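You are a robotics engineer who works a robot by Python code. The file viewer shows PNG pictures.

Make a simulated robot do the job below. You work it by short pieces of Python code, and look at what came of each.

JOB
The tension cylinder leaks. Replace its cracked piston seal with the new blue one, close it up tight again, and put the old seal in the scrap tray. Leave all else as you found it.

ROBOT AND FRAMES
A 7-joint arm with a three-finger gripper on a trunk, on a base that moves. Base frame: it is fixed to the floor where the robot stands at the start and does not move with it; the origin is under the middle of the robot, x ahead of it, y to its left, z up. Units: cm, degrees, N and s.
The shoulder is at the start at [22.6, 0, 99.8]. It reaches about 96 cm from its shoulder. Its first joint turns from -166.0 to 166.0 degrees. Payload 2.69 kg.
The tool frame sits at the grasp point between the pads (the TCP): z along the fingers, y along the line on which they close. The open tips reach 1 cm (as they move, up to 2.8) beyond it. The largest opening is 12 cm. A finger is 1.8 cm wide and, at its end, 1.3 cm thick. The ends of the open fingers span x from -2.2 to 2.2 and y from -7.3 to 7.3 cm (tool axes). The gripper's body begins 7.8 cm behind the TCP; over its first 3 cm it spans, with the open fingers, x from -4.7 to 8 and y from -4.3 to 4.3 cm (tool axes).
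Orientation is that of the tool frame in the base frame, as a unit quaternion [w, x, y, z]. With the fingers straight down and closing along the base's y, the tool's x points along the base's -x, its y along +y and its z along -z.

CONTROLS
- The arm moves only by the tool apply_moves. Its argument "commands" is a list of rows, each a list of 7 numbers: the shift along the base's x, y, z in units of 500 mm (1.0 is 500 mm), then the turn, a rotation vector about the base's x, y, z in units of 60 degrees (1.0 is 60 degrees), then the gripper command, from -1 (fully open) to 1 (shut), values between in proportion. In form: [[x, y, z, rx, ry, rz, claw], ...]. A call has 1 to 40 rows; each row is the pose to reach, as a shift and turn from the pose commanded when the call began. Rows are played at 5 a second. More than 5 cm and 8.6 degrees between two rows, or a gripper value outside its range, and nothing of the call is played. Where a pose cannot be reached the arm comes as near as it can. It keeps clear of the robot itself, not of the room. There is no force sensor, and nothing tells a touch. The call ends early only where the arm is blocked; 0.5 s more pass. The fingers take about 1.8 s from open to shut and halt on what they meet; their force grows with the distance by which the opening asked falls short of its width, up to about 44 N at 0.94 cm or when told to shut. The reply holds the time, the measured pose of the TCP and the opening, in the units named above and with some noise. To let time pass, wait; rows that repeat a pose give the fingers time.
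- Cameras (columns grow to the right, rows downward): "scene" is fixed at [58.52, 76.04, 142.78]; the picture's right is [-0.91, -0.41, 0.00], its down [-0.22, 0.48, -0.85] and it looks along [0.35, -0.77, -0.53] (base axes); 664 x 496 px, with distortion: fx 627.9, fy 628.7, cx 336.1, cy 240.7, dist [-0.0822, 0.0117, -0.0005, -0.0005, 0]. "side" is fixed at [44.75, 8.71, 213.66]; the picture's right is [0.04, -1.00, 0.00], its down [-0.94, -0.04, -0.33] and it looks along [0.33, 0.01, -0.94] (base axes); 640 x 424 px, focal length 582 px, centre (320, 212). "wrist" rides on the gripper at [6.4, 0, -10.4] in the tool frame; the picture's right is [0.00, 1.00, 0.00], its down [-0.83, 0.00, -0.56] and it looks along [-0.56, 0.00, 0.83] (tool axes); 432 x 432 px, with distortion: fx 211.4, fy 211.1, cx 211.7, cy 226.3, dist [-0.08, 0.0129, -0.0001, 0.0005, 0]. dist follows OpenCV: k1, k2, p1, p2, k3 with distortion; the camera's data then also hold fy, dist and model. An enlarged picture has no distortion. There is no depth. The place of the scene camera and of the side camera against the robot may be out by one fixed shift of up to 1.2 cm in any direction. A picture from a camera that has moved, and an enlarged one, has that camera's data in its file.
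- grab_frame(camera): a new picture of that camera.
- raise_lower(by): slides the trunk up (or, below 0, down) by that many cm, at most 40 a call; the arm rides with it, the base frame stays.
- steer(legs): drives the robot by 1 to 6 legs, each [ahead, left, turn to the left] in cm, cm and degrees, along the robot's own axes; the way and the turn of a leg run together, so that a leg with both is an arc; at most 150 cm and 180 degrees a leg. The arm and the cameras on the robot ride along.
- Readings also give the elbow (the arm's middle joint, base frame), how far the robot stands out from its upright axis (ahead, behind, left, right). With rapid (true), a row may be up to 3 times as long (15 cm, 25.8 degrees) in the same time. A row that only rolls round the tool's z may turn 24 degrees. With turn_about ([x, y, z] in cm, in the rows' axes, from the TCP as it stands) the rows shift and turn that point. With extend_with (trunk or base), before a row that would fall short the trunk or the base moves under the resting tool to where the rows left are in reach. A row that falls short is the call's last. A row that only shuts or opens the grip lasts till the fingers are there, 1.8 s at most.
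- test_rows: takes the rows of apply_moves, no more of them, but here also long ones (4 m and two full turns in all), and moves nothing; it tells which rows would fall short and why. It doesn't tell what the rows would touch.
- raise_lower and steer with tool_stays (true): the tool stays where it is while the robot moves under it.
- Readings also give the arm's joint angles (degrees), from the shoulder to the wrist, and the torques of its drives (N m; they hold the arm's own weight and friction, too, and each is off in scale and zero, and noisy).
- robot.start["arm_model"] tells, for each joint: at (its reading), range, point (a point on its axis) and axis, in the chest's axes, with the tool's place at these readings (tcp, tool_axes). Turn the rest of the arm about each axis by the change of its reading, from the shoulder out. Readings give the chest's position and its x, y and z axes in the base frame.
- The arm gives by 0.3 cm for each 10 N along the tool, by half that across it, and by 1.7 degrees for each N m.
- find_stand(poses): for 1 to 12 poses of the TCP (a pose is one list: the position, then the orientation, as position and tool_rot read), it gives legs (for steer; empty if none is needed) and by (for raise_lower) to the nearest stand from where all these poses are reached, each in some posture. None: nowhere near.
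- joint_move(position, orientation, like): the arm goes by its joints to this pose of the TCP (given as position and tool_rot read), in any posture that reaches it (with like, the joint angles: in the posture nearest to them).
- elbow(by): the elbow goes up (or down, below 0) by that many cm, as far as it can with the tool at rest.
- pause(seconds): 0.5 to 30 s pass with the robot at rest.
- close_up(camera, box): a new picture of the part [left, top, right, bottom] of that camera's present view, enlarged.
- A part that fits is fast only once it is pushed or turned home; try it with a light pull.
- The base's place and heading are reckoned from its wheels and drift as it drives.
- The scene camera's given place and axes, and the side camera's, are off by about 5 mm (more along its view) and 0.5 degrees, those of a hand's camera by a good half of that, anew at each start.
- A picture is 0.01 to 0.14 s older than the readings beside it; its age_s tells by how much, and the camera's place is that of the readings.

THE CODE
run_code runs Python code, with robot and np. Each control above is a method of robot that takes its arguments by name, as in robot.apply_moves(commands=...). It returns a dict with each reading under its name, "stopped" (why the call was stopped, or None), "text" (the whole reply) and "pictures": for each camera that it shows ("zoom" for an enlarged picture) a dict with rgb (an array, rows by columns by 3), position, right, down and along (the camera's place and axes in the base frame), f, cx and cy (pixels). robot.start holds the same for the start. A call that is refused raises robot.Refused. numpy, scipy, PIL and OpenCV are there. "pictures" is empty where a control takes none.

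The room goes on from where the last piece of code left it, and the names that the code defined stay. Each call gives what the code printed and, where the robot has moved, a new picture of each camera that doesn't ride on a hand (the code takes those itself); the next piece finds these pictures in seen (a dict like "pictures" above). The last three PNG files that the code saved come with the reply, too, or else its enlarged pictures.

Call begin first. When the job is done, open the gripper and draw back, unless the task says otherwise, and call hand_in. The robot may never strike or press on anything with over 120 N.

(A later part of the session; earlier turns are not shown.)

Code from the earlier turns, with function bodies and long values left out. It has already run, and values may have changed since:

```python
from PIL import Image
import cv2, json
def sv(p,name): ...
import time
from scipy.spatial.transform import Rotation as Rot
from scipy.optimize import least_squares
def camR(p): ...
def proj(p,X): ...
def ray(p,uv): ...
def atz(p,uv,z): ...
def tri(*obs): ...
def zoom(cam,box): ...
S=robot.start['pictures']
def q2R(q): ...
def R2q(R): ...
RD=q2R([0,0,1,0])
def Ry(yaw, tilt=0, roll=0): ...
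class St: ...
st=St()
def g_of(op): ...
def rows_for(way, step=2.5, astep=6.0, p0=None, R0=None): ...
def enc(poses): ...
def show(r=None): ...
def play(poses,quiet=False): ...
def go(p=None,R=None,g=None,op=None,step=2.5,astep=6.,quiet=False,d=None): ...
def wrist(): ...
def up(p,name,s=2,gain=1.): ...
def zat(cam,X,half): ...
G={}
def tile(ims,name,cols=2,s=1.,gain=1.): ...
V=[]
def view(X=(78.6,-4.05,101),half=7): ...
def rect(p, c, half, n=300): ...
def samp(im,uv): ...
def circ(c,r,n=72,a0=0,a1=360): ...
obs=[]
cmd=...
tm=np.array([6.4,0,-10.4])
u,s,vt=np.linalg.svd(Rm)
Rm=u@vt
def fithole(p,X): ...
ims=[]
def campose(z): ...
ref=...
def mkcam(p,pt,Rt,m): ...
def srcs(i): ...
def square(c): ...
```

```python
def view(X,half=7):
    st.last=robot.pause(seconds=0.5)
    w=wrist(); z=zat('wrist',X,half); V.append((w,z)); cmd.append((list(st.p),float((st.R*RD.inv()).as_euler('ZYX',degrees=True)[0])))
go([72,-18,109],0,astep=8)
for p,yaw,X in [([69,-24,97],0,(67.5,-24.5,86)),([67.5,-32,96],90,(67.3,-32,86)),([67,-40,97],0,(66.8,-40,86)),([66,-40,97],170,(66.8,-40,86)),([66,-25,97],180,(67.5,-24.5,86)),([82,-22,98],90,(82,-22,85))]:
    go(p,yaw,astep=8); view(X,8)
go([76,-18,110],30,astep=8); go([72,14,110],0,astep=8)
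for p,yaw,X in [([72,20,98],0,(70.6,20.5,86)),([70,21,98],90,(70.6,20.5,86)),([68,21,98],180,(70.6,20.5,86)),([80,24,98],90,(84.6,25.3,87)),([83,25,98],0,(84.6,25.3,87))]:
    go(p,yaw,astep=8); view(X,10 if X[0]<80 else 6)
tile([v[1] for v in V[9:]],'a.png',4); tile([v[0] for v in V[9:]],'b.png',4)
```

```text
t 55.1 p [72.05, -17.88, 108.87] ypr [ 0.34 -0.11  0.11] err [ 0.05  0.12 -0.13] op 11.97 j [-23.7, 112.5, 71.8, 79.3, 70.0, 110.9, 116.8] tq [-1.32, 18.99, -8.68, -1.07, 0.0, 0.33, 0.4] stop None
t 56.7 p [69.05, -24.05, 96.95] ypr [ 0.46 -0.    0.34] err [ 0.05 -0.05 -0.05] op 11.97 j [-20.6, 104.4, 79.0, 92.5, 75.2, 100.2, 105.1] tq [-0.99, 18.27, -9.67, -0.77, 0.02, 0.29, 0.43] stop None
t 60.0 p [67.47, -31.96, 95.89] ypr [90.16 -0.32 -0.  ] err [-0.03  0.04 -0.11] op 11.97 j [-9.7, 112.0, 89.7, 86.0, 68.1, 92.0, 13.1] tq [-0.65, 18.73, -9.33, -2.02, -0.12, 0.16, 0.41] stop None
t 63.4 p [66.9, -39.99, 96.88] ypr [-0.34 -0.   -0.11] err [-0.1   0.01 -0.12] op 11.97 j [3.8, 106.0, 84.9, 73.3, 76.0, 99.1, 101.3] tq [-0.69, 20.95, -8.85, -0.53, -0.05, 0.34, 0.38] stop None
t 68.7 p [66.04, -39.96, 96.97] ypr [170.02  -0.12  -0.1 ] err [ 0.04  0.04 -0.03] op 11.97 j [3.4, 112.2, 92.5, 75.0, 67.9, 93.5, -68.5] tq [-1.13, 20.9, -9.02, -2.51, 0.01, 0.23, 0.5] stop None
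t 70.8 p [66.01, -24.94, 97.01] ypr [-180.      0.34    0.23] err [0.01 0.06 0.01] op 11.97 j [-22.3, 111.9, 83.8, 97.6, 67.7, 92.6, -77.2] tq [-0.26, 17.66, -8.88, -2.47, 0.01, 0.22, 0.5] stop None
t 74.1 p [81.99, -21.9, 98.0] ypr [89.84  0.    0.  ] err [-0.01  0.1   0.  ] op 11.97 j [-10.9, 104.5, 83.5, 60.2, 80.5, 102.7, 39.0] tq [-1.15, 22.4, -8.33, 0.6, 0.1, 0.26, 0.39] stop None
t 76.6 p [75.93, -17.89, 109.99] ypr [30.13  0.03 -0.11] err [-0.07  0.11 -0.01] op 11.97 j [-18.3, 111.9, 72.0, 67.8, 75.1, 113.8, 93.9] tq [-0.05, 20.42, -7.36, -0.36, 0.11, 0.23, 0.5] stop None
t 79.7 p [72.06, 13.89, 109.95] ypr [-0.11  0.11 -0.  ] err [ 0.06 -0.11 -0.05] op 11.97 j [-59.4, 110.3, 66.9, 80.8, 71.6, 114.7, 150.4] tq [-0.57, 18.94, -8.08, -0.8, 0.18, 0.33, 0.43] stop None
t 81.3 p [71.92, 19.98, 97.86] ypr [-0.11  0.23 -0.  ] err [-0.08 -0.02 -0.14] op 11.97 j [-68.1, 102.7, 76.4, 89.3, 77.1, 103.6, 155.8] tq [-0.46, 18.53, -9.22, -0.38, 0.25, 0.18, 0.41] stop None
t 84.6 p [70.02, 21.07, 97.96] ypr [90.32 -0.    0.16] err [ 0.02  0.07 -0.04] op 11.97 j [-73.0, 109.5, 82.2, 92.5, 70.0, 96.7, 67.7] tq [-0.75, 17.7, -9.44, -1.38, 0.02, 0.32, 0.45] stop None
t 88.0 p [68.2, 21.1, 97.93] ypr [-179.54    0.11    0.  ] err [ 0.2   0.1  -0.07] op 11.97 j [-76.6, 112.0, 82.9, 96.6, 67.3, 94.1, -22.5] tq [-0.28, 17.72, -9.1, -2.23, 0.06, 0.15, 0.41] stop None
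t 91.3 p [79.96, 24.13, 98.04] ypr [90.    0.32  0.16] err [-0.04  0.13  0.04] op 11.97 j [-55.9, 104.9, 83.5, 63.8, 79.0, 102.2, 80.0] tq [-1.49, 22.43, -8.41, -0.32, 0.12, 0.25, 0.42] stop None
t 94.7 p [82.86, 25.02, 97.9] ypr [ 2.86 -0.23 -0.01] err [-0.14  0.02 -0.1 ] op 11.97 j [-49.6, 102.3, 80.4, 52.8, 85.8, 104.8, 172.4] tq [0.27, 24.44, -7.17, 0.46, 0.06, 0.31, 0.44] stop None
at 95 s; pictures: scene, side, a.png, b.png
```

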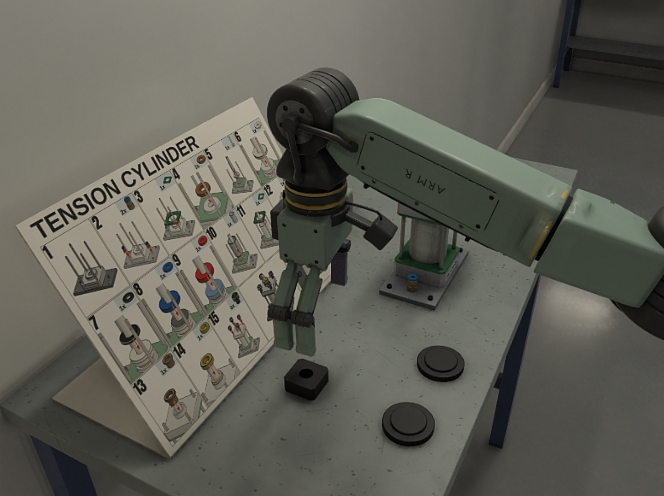

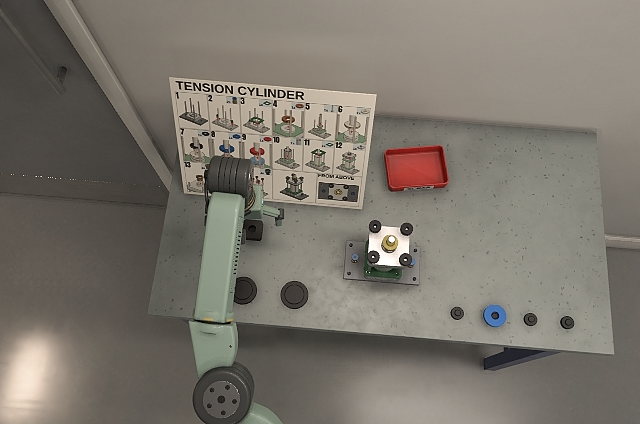

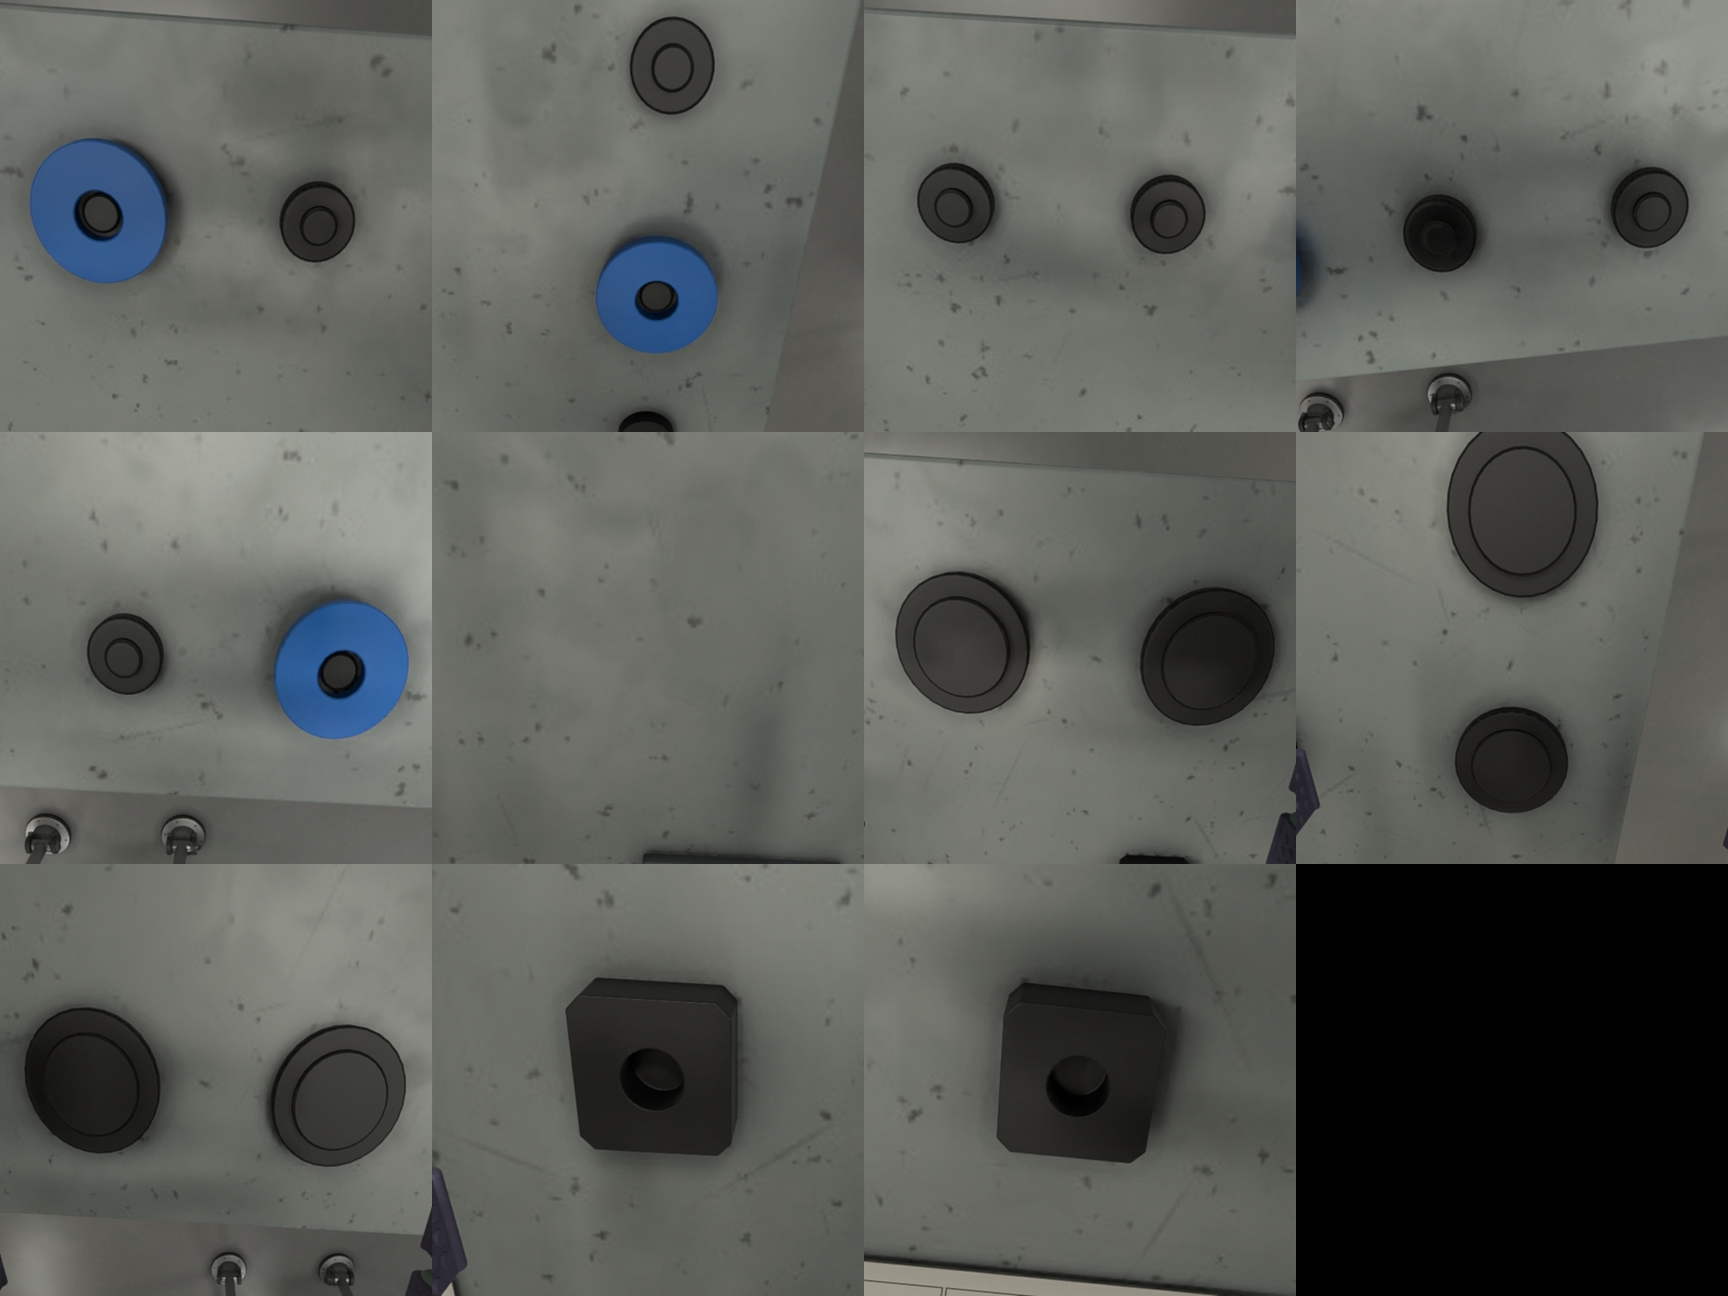

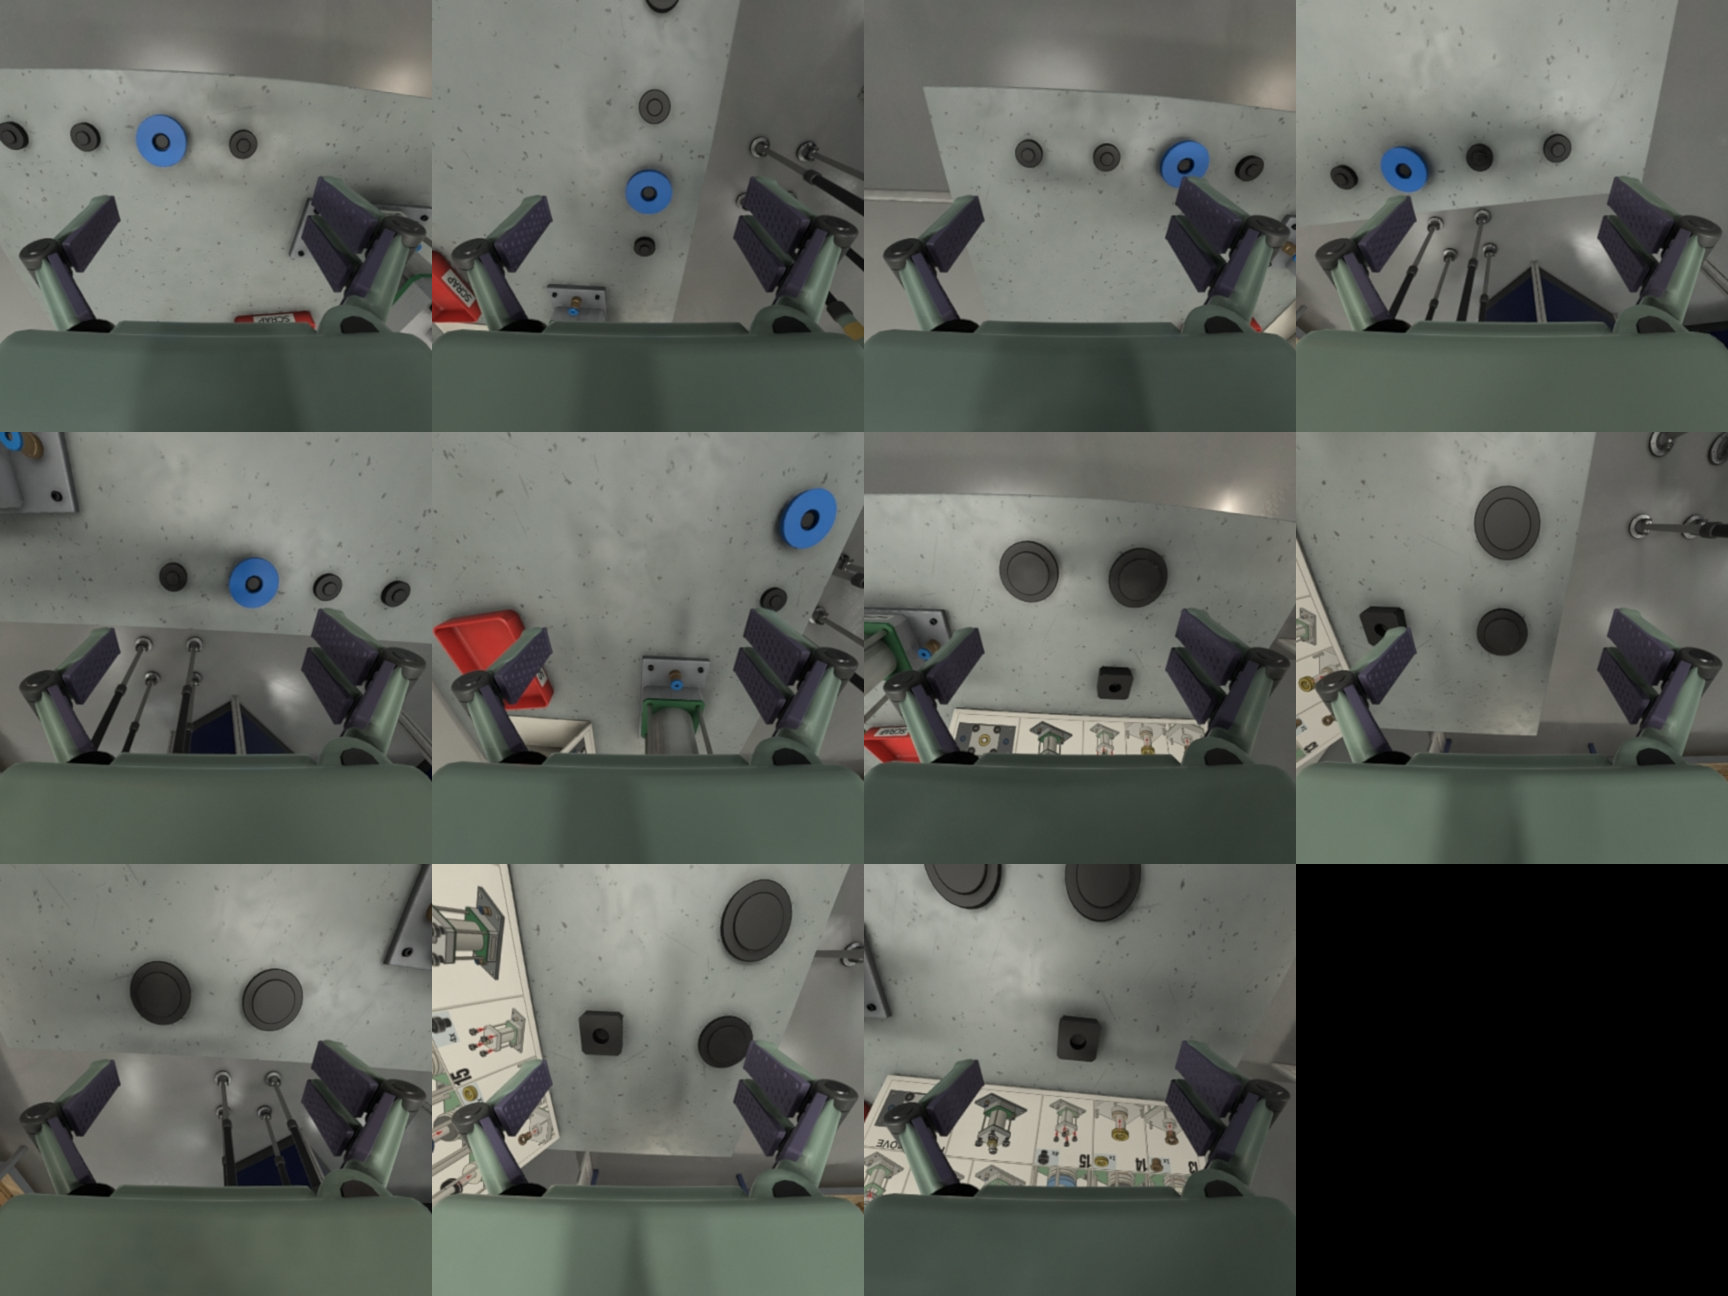

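```python
FX=[]
for b in [[330,205,440,295],[420,270,600,360],[430,140,600,270]]: z=zoom('side',b); z['cam']='side'; FX.append(z)
go([76,20,108],40,astep=8); go([70,-25,110],60,astep=8)
for b in [[215,205,345,320],[330,205,440,295]]: z=zoom('side',b); z['cam']='side'; FX.append(z)
for b in [[270,335,480,455],[340,240,520,370],[360,150,500,320],[470,165,580,250]]: z=zoom('scene',b); z['cam']='scene'; FX.append(z)
def avgpose(i):
    s=srcs(i); Rs=[v[1] for k,v in s.items() if not(k=='cmd' and i==19)]
    return np.mean([v[0] for v in s.values()],0),Rot.concatenate(Rs).mean()
P=[avgpose(i) for i in range(len(V))]
m0=np.array([-0.096,-0.159,-0.029,-0.023,0.33,-0.124])
def blobs(p,zt,wide=False):
    # dark specks on the table plane -> pixel coordinates
    res=0.06; xs=np.arange(62,108,res); ys=np.arange(-55,45,res)
    X,Y=np.meshgrid(xs,ys,indexing='ij'); Pn=np.stack([X.ravel(),Y.ravel(),np.full(X.size,zt)],1)
    c=(Pn-p['position'])@camR(p).T
    uv=proj(p,Pn).astype(np.float32); H,W=p['rgb'].shape[:2]
    ok=(c[:,2]>1)&(np.hypot(c[:,0],c[:,1])<1.5*c[:,2])&(uv[:,0]>2)&(uv[:,0]<W-3)&(uv[:,1]>2)&(uv[:,1]<(H-3 if not wide else 315))
    d=np.linalg.norm(Pn-p['position'],axis=1); ok&=(d/p['f']*d/(p['position'][2]-zt)<0.22)
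    im=cv2.remap(p['rgb'],uv[:,0].reshape(X.shape),uv[:,1].reshape(X.shape),cv2.INTER_LINEAR).astype(np.float32)
    g=im.mean(2)+1; bg=cv2.medianBlur(np.clip(g,0,255).astype(np.uint8),21).astype(np.float32)+1
    sat=(im.max(2)-im.min(2))/g
    good=ok.reshape(X.shape)&(bg>60)&(cv2.GaussianBlur(sat,(0,0),2)<0.13)&(g/bg>0.5)&(g/bg<1.15)
    good=cv2.erode(good.astype(np.uint8),np.ones((19,19),np.uint8))>0
    L=np.log(g); D=cv2.GaussianBlur(L,(0,0),5)-cv2.GaussianBlur(L,(0,0),2)
    mx=(D==cv2.dilate(D,np.ones((13,13),np.uint8)))&(D>0.022)&good
    out=[]
    for i,j in zip(*np.nonzero(mx)):
        di=0.5*(D[i-1,j]-D[i+1,j])/(D[i-1,j]-2*D[i,j]+D[i+1,j]); dj=0.5*(D[i,j-1]-D[i,j+1])/(D[i,j-1]-2*D[i,j]+D[i,j+1])
        out.append([xs[i]+di*res,ys[j]+dj*res,zt])
    return proj(p,np.array(out)) if out else np.zeros((0,2))
t0=time.time()
B=[]
for i,(w,z) in enumerate(V):
    for k,p in enumerate((w,z)):
        B.append((i,k,blobs(mkcam(p,*P[i],m0),84.9,k==0)))
print([len(b[2]) for b in B],time.time()-t0)
def atzs(p,uvs,z): return np.array([atz(p,uv,z) for uv in uvs]).reshape(-1,3)
from scipy.spatial import cKDTree
rays=[]
for i,k,uv in B:
    c=mkcam(V[i][k],*P[i],m0)
    for u in uv: rays.append((i,k,*ray(c,u),u))
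O=np.array([r[2] for r in rays]);Dv=np.array([r[3] for r in rays]); I=np.array([r[0] for r in rays])
for zt in np.arange(84.2,85.8,0.1):
    X=O+Dv*((zt-O[:,2])/Dv[:,2])[:,None]; pr=cKDTree(X[:,:2]).query_pairs(0.12,output_type='ndarray'); print(round(zt,1),(I[pr[:,0]]!=I[pr[:,1]]).sum(),end='; ')
```

```text
t 96.8 p [75.88, 20.03, 107.95] ypr [43.18 -0.21 -0.08] err [-0.12  0.03 -0.05] op 11.97 j [-58.0, 110.6, 73.7, 69.4, 75.5, 111.5, 119.6] tq [-0.03, 19.86, -8.48, -0.38, 0.11, 0.41, 0.46] stop None
t 101.0 p [70.0, -25.05, 109.95] ypr [63.09 -0.02  0.26] err [ 0.   -0.05 -0.05] op 11.97 j [-15.3, 118.9, 78.7, 75.0, 63.7, 107.1, 50.2] tq [-0.65, 18.11, -8.2, -2.37, 0.09, 0.16, 0.48] stop None
Traceback (most recent call last):
  File "code15", line 36, in <module>
    B.append((i,k,blobs(mkcam(p,*P[i],m0),84.9,k==0)))
                  ~~~~~^^^^^^^^^^^^^^^^^^^^^^^^^^^^^
  File "code15", line 29, in blobs
    di=0.5*(D[i-1,j]-D[i+1,j])/(D[i-1,j]-2*D[i,j]+D[i+1,j]); dj=0.5*(D[i,j-1]-D[i,j+1])/(D[i,j-1]-2*D[i,j]+D[i,j+1])
                                                                              ~^^^^^^^
IndexError: index 1667 is out of bounds for axis 1 with size 1667
at 101 s; pictures: scene, side, 197_zoom.png, 198_zoom.png, 199_zoom.png
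```

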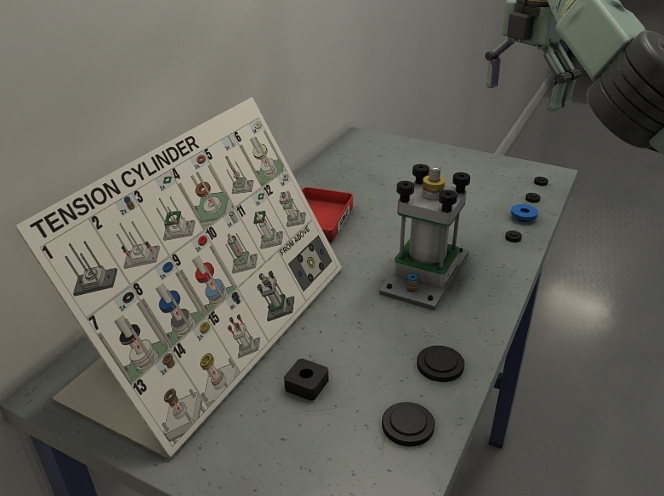

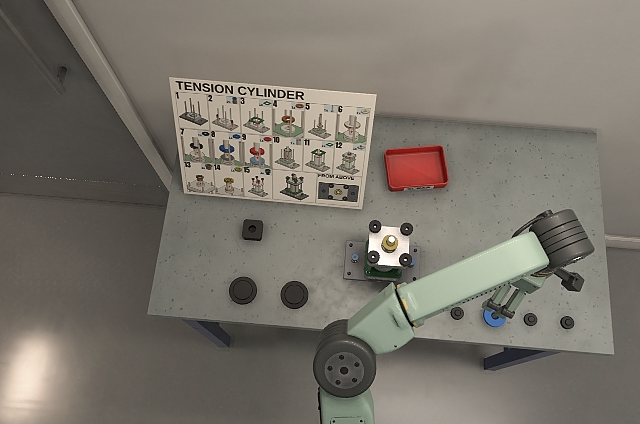

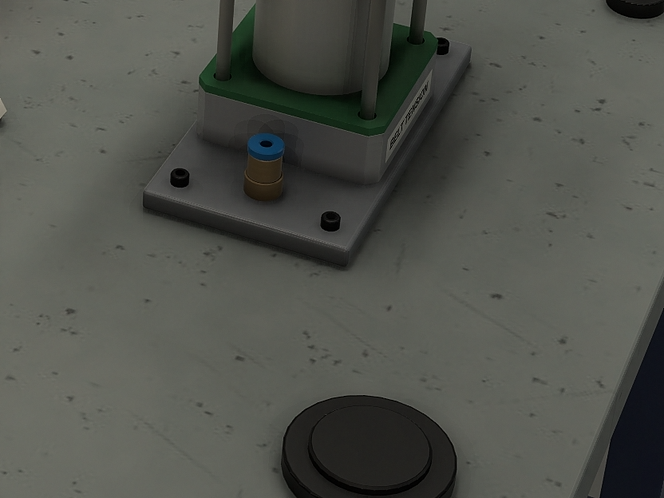

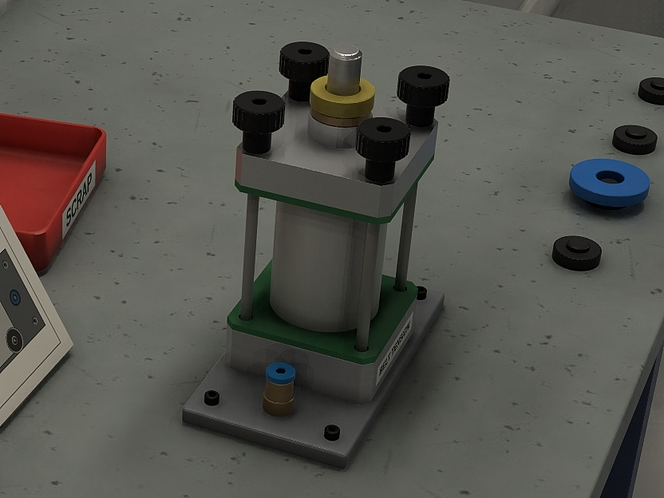

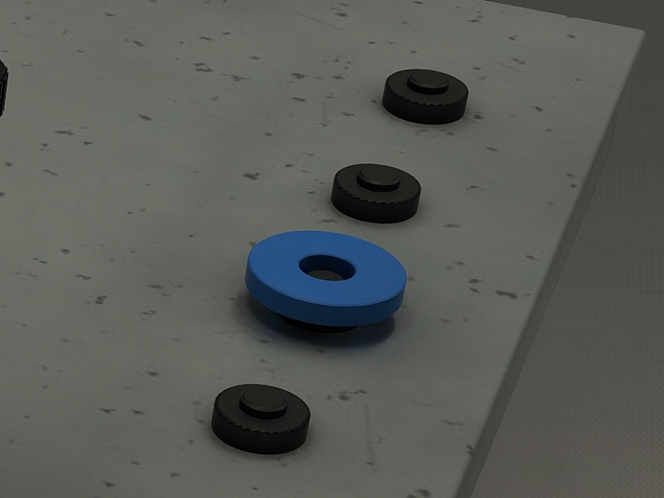

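```python
st.R=Ry(63.1)
LOG=[]
_show=show
def play(poses,quiet=False):
    i=0; r=None
    while i<len(poses):
        ch=poses[i:i+40]
        r=robot.apply_moves(commands=enc(ch)); st.last=r
        st.p,st.R,st.g=np.array(ch[-1][0]),ch[-1][1],ch[-1][2]
        LOG.append((r['t'],np.array(r['position'])-st.p,np.degrees((q2R(r['tool_rot'])*st.R.inv()).as_rotvec())))
        if r['stopped'] or 'short' in r['text']:
            print('!!',r['text']); 
            st.p=np.array(r['position']); st.R=q2R(r['tool_rot'])
            raise RuntimeError('stopped')
        if abs(r['joint angles'][6])>171 or abs(r['joint angles'][5])>114.5: print('!! near joint limit',r['joint angles'])
        i+=40
    if not quiet: show(r)
    return r
def blobs(p,zt,wide=False,lim=0.22):
    res=0.06; xs=np.arange(62,108,res); ys=np.arange(-55,45,res)
    X,Y=np.meshgrid(xs,ys,indexing='ij'); Pn=np.stack([X.ravel(),Y.ravel(),np.full(X.size,zt)],1)
    c=(Pn-p['position'])@camR(p).T
    uv=proj(p,Pn).astype(np.float32); H,W=p['rgb'].shape[:2]
    ok=(c[:,2]>1)&(np.hypot(c[:,0],c[:,1])<1.5*c[:,2])&(uv[:,0]>2)&(uv[:,0]<W-3)&(uv[:,1]>2)&(uv[:,1]<(H-3 if not wide else 315))
    d=np.linalg.norm(Pn-p['position'],axis=1); ok&=(d/p['f']*d/(p['position'][2]-zt)<lim)
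    im=cv2.remap(p['rgb'],uv[:,0].reshape(X.shape),uv[:,1].reshape(X.shape),cv2.INTER_LINEAR).astype(np.float32)
    g=im.mean(2)+1; bg=cv2.medianBlur(np.clip(g,0,255).astype(np.uint8),21).astype(np.float32)+1
    sat=(im.max(2)-im.min(2))/g
    good=ok.reshape(X.shape)&(bg>60)&(cv2.GaussianBlur(sat,(0,0),2)<0.15)&(g/bg>0.45)&(g/bg<1.2)
    good[[0,-1],:]=False; good[:,[0,-1]]=False
    good=cv2.erode(good.astype(np.uint8),np.ones((19,19),np.uint8))>0
    L=np.log(g); D=cv2.GaussianBlur(L,(0,0),5)-cv2.GaussianBlur(L,(0,0),2)
    mx=(D==cv2.dilate(D,np.ones((13,13),np.uint8)))&(D>0.022)&good
    out=[]
    for i,j in zip(*np.nonzero(mx)):
        di=0.5*(D[i-1,j]-D[i+1,j])/(D[i-1,j]-2*D[i,j]+D[i+1,j]); dj=0.5*(D[i,j-1]-D[i,j+1])/(D[i,j-1]-2*D[i,j]+D[i,j+1])
        out.append([xs[i]+di*res,ys[j]+dj*res,zt])
    return proj(p,np.array(out)) if out else np.zeros((0,2))
t0=time.time()
B=[]
for i,(w,z) in enumerate(V):
    for k,p in enumerate((w,z)):
        B.append((i,k,blobs(mkcam(p,*P[i],m0),84.9,k==0)))
print([len(b[2]) for b in B],time.time()-t0)
from scipy.spatial import cKDTree
rays=[]
for i,k,uv in B:
    c=mkcam(V[i][k],*P[i],m0)
    for u in uv: rays.append((i,k,*ray(c,u),u))
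O=np.array([r[2] for r in rays]);Dv=np.array([r[3] for r in rays]); I=np.array([r[0] for r in rays])
for zt in np.arange(84.2,85.8,0.1):
    X=O+Dv*((zt-O[:,2])/Dv[:,2])[:,None]; pr=cKDTree(X[:,:2]).query_pairs(0.12,output_type='ndarray'); print(round(zt,1),(I[pr[:,0]]!=I[pr[:,1]]).sum(),end='; ')
```

```text
[114, 99, 131, 73, 106, 77, 118, 65, 134, 86, 102, 85, 106, 100, 117, 92, 155, 83, 100, 30, 85, 34, 77, 33, 79, 26, 101, 19, 131, 36, 140, 63, 111, 55, 119, 48, 146, 24, 177, 24] 34.50214338302612
84.2 1157; 84.3 1234; 84.4 1375; 84.5 1414; 84.6 1264; 84.7 1075; 84.8 928; 84.9 756; 85.0 602; 85.1 475; 85.2 365; 85.3 286; 85.4 234; 85.5 203; 85.6 191; 85.7 185;
at 101 s; pictures: none, as the robot has not moved
```

```python
from scipy.sparse.csgraph import connected_components
from scipy.sparse import coo_matrix
def camdir(p,uv):
    q=dict(p); q['right'],q['down'],q['along']=np.eye(3); q['position']=np.zeros(3); return ray(q,uv)[1]
dc=np.array([camdir(V[r[0]][r[1]],r[4]) for r in rays]); ff=np.array([V[r[0]][r[1]]['f'] for r in rays])
dn=np.array([camdir(V[i][1],uv) for i,k,uv in obs]); In=np.array([o[0] for o in obs]); Kn=np.array([o[1] for o in obs])
nv=len(V); P0=np.array([p[0] for p in P]); R0=Rot.concatenate([p[1] for p in P])
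def unpack(x):
    m=x[:6]; d=x[14:].reshape(nv,6); Rt=Rot.from_rotvec(np.radians(d[:,3:]))*R0; pt=P0+d[:,:3]
    Rc=(Rt*Rot.from_rotvec(np.radians(m[3:]))).as_matrix()@Rm.T; pc=pt+Rt.apply(tm+m[:3]); return pc,Rc,d
def ground(x):
    pc,Rc,d=unpack(x); v=np.einsum('nij,nj->ni',Rc[I],dc); o=pc[I]
    n=np.array([x[12],x[13],1.]); t=((np.array([78,-4,x[11]])-o)@n)/(v@n); return o+v*t[:,None],t,v
x=np.r_[m0,78.325,-4.484,101.2,-2.9,6.48,84.45,0,0,np.zeros(nv*6)]
for rad in [0.2,0.16,0.13,0.12]:
    X,t,v=ground(x); pr=cKDTree(X[:,:2]).query_pairs(rad,output_type='ndarray')
    nc,lab=connected_components(coo_matrix((np.ones(len(pr)),(pr[:,0],pr[:,1])),shape=(len(X),)*2),directed=False)
    nview=np.array([len(set(I[lab==c])) for c in range(nc)]); use=nview[lab]>=2
    sig=0.02+0.25*t/ff/np.abs(v[:,2]); wt=use/sig**2
    def res(x):
        X,t,v=ground(x); mu=np.stack([np.bincount(lab,wt*X[:,j],nc) for j in range(2)],1)/(np.bincount(lab,wt,nc)[:,None]+1e-9)
        e=((X[:,:2]-mu[lab])/sig[:,None])[use].ravel(); e=np.sign(e)*np.sqrt(2*np.log1p(e*e/2))
        pc,Rc,d=unpack(x); vn=np.einsum('nij,nj->ni',Rc[In],dn); o=pc[In]; Xn=o+vn*((x[8]-o[:,2])/vn[:,2])[:,None]
        en=(Xn-square(x[6:11])[Kn])[:,:2].ravel()/0.012
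        return np.r_[e,en,d[:,:3].ravel()/0.045,d[:,3:].ravel()/0.12,x[:3]/0.3,x[3:6]/0.3,x[12:14]/0.002]
    s=least_squares(res,x,max_nfev=15); x=s.x
    print(rad,use.sum(),x[:14],np.sqrt((s.fun**2).mean()))
cov=np.linalg.inv(s.jac.T@s.jac); print('sd',np.sqrt(np.diag(cov))[:14])
d=unpack(x)[2]; print('dev',d.std(0))
for name in ['cmd','read','pic']:
    E=np.array([np.r_[srcs(i)[name][0]-P0[i]-d[i,:3],np.degrees((srcs(i)[name][1]*R0[i].inv()).as_rotvec())-d[i,3:]] for i in range(nv-1)]); print(name,E.mean(0),E.std(0))
XB=x.copy(); MM=x[:6].copy()
```

```text
0.2 2419 [ -0.046  -0.059  -0.      0.241  -0.077  -0.123  78.317  -4.467 101.564  -2.882   6.375  84.849  -0.     -0.001] 0.7095479342921005
0.16 2672 [ -0.039  -0.048  -0.006   0.264  -0.121  -0.118  78.318  -4.472 101.596  -2.894   6.367  84.885  -0.     -0.001] 0.5298761505169645
0.13 2598 [ -0.039  -0.048  -0.006   0.264  -0.123  -0.119  78.318  -4.472 101.601  -2.894   6.365  84.884  -0.     -0.   ] 0.4800347743835382
0.12 2568 [ -0.04   -0.049  -0.007   0.264  -0.121  -0.119  78.318  -4.472 101.602  -2.894   6.365  84.883  -0.     -0.   ] 0.4661512096133036
sd [0.015 0.014 0.299 0.03  0.034 0.042 0.012 0.013 0.3   0.044 0.008 0.299 0.001 0.001]
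dev [0.029 0.036 0.027 0.057 0.061 0.063]
cmd [-0.013 -0.028  0.043 -0.089 -0.012 -0.158] [0.064 0.038 0.03  0.108 0.146 0.161]
read [-0.005  0.034 -0.002 -0.008 -0.005 -0.046] [0.057 0.053 0.057 0.074 0.084 0.069]
pic [ 0.02   0.003 -0.041  0.    -0.012  0.205] [0.069 0.061 0.05  0.051 0.088 0.063]
at 101 s; pictures: none, as the robot has not moved
```

```python
X,t,v=ground(XB); mu=np.stack([np.bincount(lab,wt*X[:,j],nc) for j in range(3)],1)/(np.bincount(lab,wt,nc)[:,None]+1e-9)
SP=mu[nview>=2]; tree=cKDTree(SP[:,:2]); NUT=square(XB[6:11]); ZT=XB[11]; print(len(SP),NUT)
def fixcam(p,c):
    q=dict(p); Rc=Rot.from_rotvec(np.radians(c[3:])).as_matrix()@camR(p).T
    q['position']=np.array(p['position'])+c[:3]; q['right'],q['down'],q['along']=Rc.T; return q
FC={}
for cam,z0,uvs in [('side',zt_ if False else FX[0],[(547/2-.5,195/2-.5),(847/2-.5,219/2-.5),(531/2-.5,483/2-.5),(836/2-.5,508/2-.5)]),('scene',FX[7],[(259,101),(305,50),(384,128),(424,75)])]:
    uvs=np.array(uvs,float)
    c=least_squares(lambda c:np.r_[(proj(fixcam(z0,c),NUT)-uvs).ravel(),c[:3]/0.8,c[3:]/0.4],np.zeros(6)).x
    uvs=np.array([proj(fixcam(z0,c),fithole(fixcam(z0,c),atz(fixcam(z0,c),u,NUT[0,2]))[0])[0] for u in uvs])
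    Bz=[(z,blobs(fixcam(z,c),ZT,False,0.3)) for z in FX if z['cam']==cam]
    for rad in [0.5,0.35,0.2,0.12]:
        M=[]
        for z,uv in Bz:
            Xb=np.array([atz(fixcam(z,c),u,ZT) for u in uv]); dd,ii=tree.query(Xb[:,:2]); M.append((z,uv[dd<rad],SP[ii[dd<rad]]))
        def res(c):
            e=np.concatenate([(proj(fixcam(z,c),Xs)-uv).ravel()/z['f']*100/0.04 for z,uv,Xs in M if len(uv)]); e=np.sign(e)*np.sqrt(2*np.log1p(e*e/2))
            return np.r_[e,(proj(fixcam(z0,c),NUT)-uvs).ravel()/z0['f']*100/0.015,c[:3]/1.,c[3:]/0.5]
        s=least_squares(res,c); c=s.x
        print(cam,rad,[len(m[1]) for m in M],c,np.sqrt((s.fun**2).mean()),(proj(fixcam(z0,c),NUT)-uvs).ravel())
    FC[cam]=c
```

```text
494 [[ 81.657  -1.454 101.602]
 [ 81.336  -7.811 101.602]
 [ 75.3    -1.133 101.602]
 [ 74.979  -7.49  101.602]]
side 0.5 [80, 93, 55, 139, 71] [ 0.024 -0.034 -0.517 -0.157  0.015 -0.096] 0.6908292999041689 [ 0.605 -0.178  0.15   0.058  0.298 -0.476 -0.111 -0.316]
side 0.35 [75, 93, 53, 135, 65] [ 0.024 -0.038 -0.516 -0.156  0.016 -0.095] 0.5570725182596058 [ 0.577 -0.177  0.12   0.059  0.268 -0.476 -0.142 -0.315]
side 0.2 [70, 93, 53, 128, 61] [ 0.028 -0.041 -0.517 -0.155  0.018 -0.095] 0.4347368290930599 [ 0.549 -0.179  0.096  0.059  0.236 -0.473 -0.17  -0.311]
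side 0.12 [65, 93, 52, 126, 55] [ 0.025 -0.044 -0.518 -0.154  0.016 -0.094] 0.35025829851054613 [ 0.526 -0.18   0.074  0.057  0.213 -0.475 -0.192 -0.313]
scene 0.5 [89, 118, 162, 67] [-0.953  0.067 -0.139  0.174 -0.128  0.096] 0.6376929717509913 [ 0.104 -1.447  0.149 -0.97  -0.719 -1.517  0.035 -1.049]
scene 0.35 [86, 115, 161, 67] [-0.954  0.067 -0.137  0.175 -0.128  0.096] 0.5694080679217107 [ 0.11  -1.445  0.155 -0.967 -0.716 -1.513  0.039 -1.045]
scene 0.2 [85, 113, 161, 67] [-0.953  0.066 -0.138  0.175 -0.127  0.096] 0.5412159418194705 [ 0.112 -1.447  0.157 -0.97  -0.711 -1.514  0.044 -1.047]
scene 0.12 [85, 111, 160, 66] [-0.952  0.065 -0.138  0.175 -0.127  0.096] 0.5267463448013233 [ 0.113 -1.451  0.158 -0.975 -0.709 -1.519  0.046 -1.052]
at 101 s; pictures: none, as the robot has not moved
```

```python
C=XB[6:8].copy(); YAW=XB[9]
def tool_est(z):
    pc,Rc=campose(z); Rc=Rot.from_rotvec([0,0,np.radians(-0.2)])*Rc
    p=(st.p+np.array(st.last['position'])+pc)/3
    R=Rot.concatenate([st.R,q2R(st.last['tool_rot']),Rc]).mean([0.3,1,1]); return p,R
def Z(cam,X,half):
    if cam=='wrist':
        w=robot.grab_frame(camera='wrist')['pictures']['wrist']; p=mkcam(w,*tool_est(w),MM)
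    else: p=fixcam(S[cam],FC[cam])
    c=proj(p,X)[0]; dist=np.linalg.norm(np.array(X)-p['position']); h=half*p['f']/dist
    H,W=p['rgb'].shape[:2]; h=max(h,H/12)
    z=zoom(cam,[max(0,c[0]-h*W/H),max(0,c[1]-h),min(W,c[0]+h*W/H),min(H,c[1]+h)])
    if cam=='wrist': pt,Rt=tool_est(z); q=mkcam(z,pt,Rt,MM); q['tcp'],q['tR']=pt,Rt; q['wide']=p
    else: q=fixcam(z,FC[cam]); q['tcp'],q['tR']=(st.p+np.array(st.last['position']))/2,q2R(st.last['tool_rot'])
    q['op']=st.last['opening']; q['cam']=cam
    return q
def draw(p,curves=(),s=2,gain=1.,gamma=1.):
    im=np.clip(255*(p['rgb']/255.*gain)**gamma,0,255).astype(np.uint8); im=cv2.resize(im,None,fx=s,fy=s,interpolation=cv2.INTER_CUBIC)
    cols=[(255,0,0),(0,255,0),(0,255,255),(255,0,255),(255,255,0),(255,128,0)]
    for k,c in enumerate(curves):
        uv=(proj(p,c)+0.5)*s-0.5
        for u in uv:
            if np.all(np.abs(u)<1e4): cv2.circle(im,(int(round(u[0]*16)),int(round(u[1]*16))),16,cols[k%6],-1,cv2.LINE_AA,4)
    return im
def save(im,n): Image.fromarray(im).save(n)
def px(u,v,s=2): return ((u+0.5)/s-0.5,(v+0.5)/s-0.5)
def onaxis(p,uv,c):
    o,v=ray(p,uv); t=((np.array(c[:2])-o[:2])@v[:2])/(v[:2]@v[:2]); X=o+v*t; return X[2],np.cross(np.r_[v[:2],0]/np.linalg.norm(v[:2]),np.r_[X[:2]-c[:2],0])[2]
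zc=Z('scene',[*C,100],4)
cur=[circ(n,1.2,36) for n in NUT]+[circ([*C,103.5],0.8,24),circ([*C,101.3],1.5,36)]
save(draw(zc,cur,2,1.3,0.7),'a.png')
zc2=Z('scene',[*C,90],7); save(draw(zc2,[],2,1.3,0.7),'b.png')
```

```text
at 101 s; pictures: a.png, b.png
```

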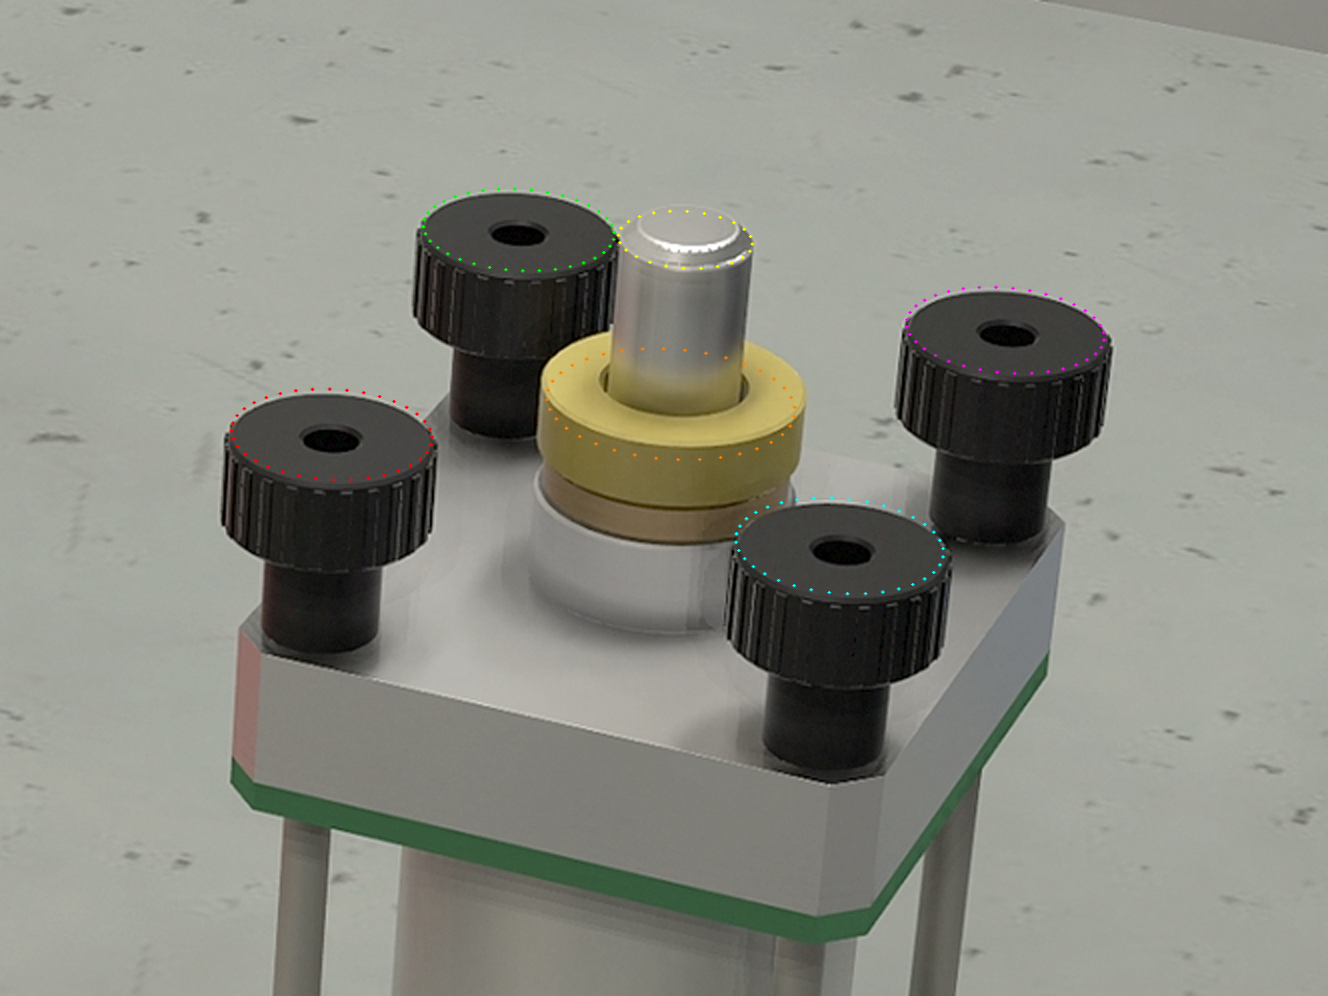

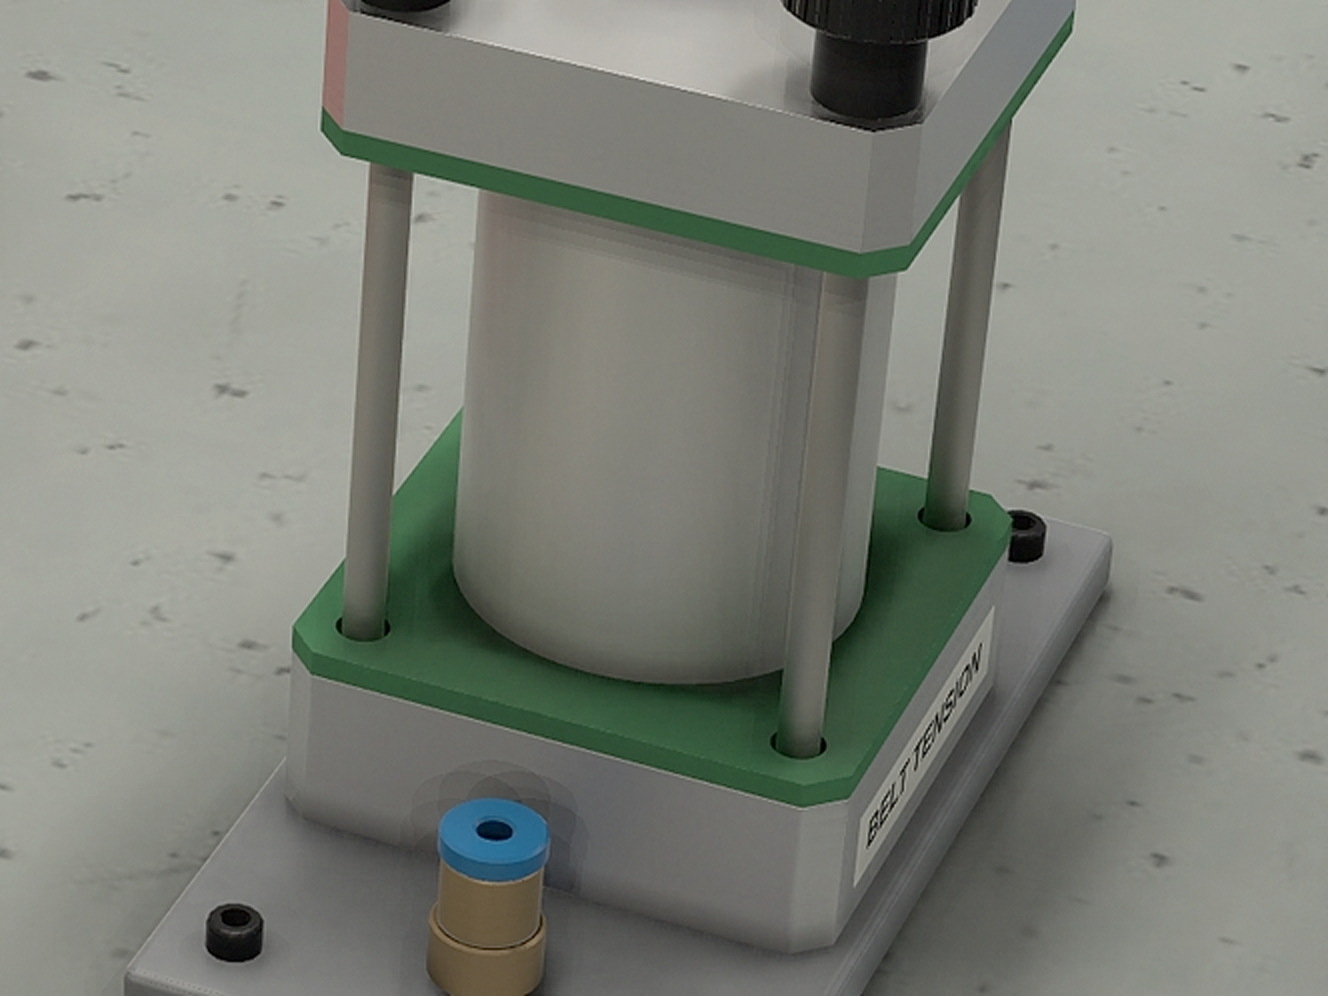

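```python
def front(p,uv,c,r):
    o,v=ray(p,uv); a=v[:2]@v[:2]; w=o[:2]-np.array(c[:2]); b=2*w@v[:2]; cc=w@w-r*r
    t=(-b-np.sqrt(b*b-4*a*cc))/(2*a); return (o+v*t)[2]
def loc(X):
    a=np.radians(YAW); d=np.array(X[:2])-C; return np.array([np.cos(a)*d[0]+np.sin(a)*d[1],-np.sin(a)*d[0]+np.cos(a)*d[1],X[2]])
def wld(l):
    a=np.radians(YAW); return np.array([C[0]+np.cos(a)*l[0]-np.sin(a)*l[1],C[1]+np.sin(a)*l[0]+np.cos(a)*l[1],l[2]])
def onloc(p,uv,ax,val):
    o,v=ray(p,uv); a=loc(o); b=loc(o+v)-a; return a+b*(val-a[ax])/b[ax]
for n,uv in zip(NUT,[(331,437),(519,232),(842,551),(1007,332)]): print('nut top',onaxis(zc,px(*uv),n))
print('knurl r',onaxis(zc,px(724,615),NUT[2]),onaxis(zc,px(950,600),NUT[2]),'stem',onaxis(zc,px(764,730),NUT[2]),onaxis(zc,px(886,730),NUT[2]))
print('knurl bot',front(zc,px(836,688),NUT[2],1.27),'stem bot',front(zc,px(824,768),NUT[2],0.7))
print('wiper',onaxis(zc,px(541,383),C),onaxis(zc,px(805,395),C),'top',front(zc,px(670,446),C,1.58),'bot',front(zc,px(667,508),C,1.58),'flange',onaxis(zc,px(541,480),C),front(zc,px(665,544),C,1.5),'boss',onaxis(zc,px(532,540),C),front(zc,px(660,633),C,1.6))
print('rod',onaxis(zc,px(689,227),C),onaxis(zc,px(615,310),C),onaxis(zc,px(748,310),C))
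for uv in [(829,782),(820,915),(817,943),(262,653),(253,785),(252,808)]: print('head',onloc(zc,px(*uv),1,4.0),onloc(zc,px(*uv),1,4.1))
print('tube',onaxis(zc2,px(455,550),C),onaxis(zc2,px(868,560),C),front(zc2,px(680,684),C,3.05))
print('tie',onaxis(zc2,px(790,600),NUT[2]),onaxis(zc2,px(835,600),NUT[2]),'hole',onaxis(zc2,px(770,745),NUT[2]),onaxis(zc2,px(827,747),NUT[2]))
for uv in [(806,786),(804,806),(316,654)]: print('low gasket',onloc(zc2,px(*uv),1,4.0),onloc(zc2,px(*uv),1,4.1))
# finger tips
ims=[]
def tipmodel(op): return 2.8-5.35*(1-np.sqrt(1-((op/2-2.0)/5.35)**2))
def fingers(pt,Rt,op,tip=None):
    tip=tipmodel(op) if tip is None else tip
    out=[]
    for x0,x1,sg in [(-0.9,0.9,-1),(0.4,2.2,1),(-2.2,-0.4,1)]:
        L=[[x,sg*op/2,tip] for x in np.linspace(x0,x1,7)]+[[x,sg*op/2,z] for x in (x0,x1) for z in np.linspace(tip-4,tip,9)]
        out.append(pt+Rt.apply(L))
    return out
for op in [12,5.5,2.5,0]:
    z=fixcam(G[op][0],FC['scene']); ims.append(draw(z,fingers(np.array([72,-4,111.]),Ry(110.1),op),2,1.3,0.7)[300:960,0:1200])
tile(ims[:2],'a.png',1); tile(ims[2:],'b.png',1)
```

```text
nut top (np.float64(101.55387428412301), np.float64(-0.0007600124461072537))
nut top (np.float64(101.56172431836782), np.float64(-0.011904965086964679))
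nut top (np.float64(101.52555466587924), np.float64(-0.04162401910037731))
nut top (np.float64(101.56808109031955), np.float64(-0.030601219684538748))
knurl r (np.float64(100.55534641602583), np.float64(1.246504593665664)) (np.float64(101.02047917205255), np.float64(-1.3394365030765283)) stem (np.float64(99.05866281075929), np.float64(0.6514599322416881)) (np.float64(99.21057046891033), np.float64(-0.7682104555424223))
knurl bot 100.39193658247356 stem bot 99.0026730844371
wiper (np.float64(101.45658128757044), np.float64(1.5780343701170947)) (np.float64(101.55472973007925), np.float64(-1.6045556011624473)) top 101.51175988049795 bot 100.67691174497511 flange (np.float64(100.1336957871128), np.float64(1.4854255878802114)) 100.14640898568338 boss (np.float64(99.29795991521125), np.float64(1.5374506426652081)) 98.97789788700501
rod (np.float64(103.66252728413401), np.float64(-0.03663065674712111)) (np.float64(102.49745423032996), np.float64(0.7595022735534148)) (np.float64(102.62445927551852), np.float64(-0.8275750542354505))
head [-3.588  4.    98.934] [-3.616  4.1   98.992]
head [-3.648  4.    97.13 ] [-3.676  4.1   97.19 ]
head [-3.647  4.    96.742] [-3.675  4.1   96.802]
head [ 3.596  4.    98.897] [ 3.558  4.1   98.955]
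head [ 3.614  4.    97.048] [ 3.576  4.1   97.108]
head [ 3.61   4.    96.723] [ 3.572  4.1   96.784]
tube (np.float64(88.89681703383795), np.float64(2.8461999916676017)) (np.float64(89.35385170101056), np.float64(-2.9406672071539592)) 88.91509592571613
tie (np.float64(91.08801773362796), np.float64(0.26375933484858755)) (np.float64(91.16368799460764), np.float64(-0.3324946725956232)) hole (np.float64(88.69590333247703), np.float64(0.3348311837732277)) (np.float64(88.76496892141299), np.float64(-0.4334857743508865))
low gasket [-3.626  4.    88.707] [-3.655  4.1   88.778]
low gasket [-3.628  4.    88.375] [-3.656  4.1   88.447]
low gasket [ 3.549  4.    88.686] [ 3.512  4.1   88.758]
at 101 s; pictures: a.png, b.png
```

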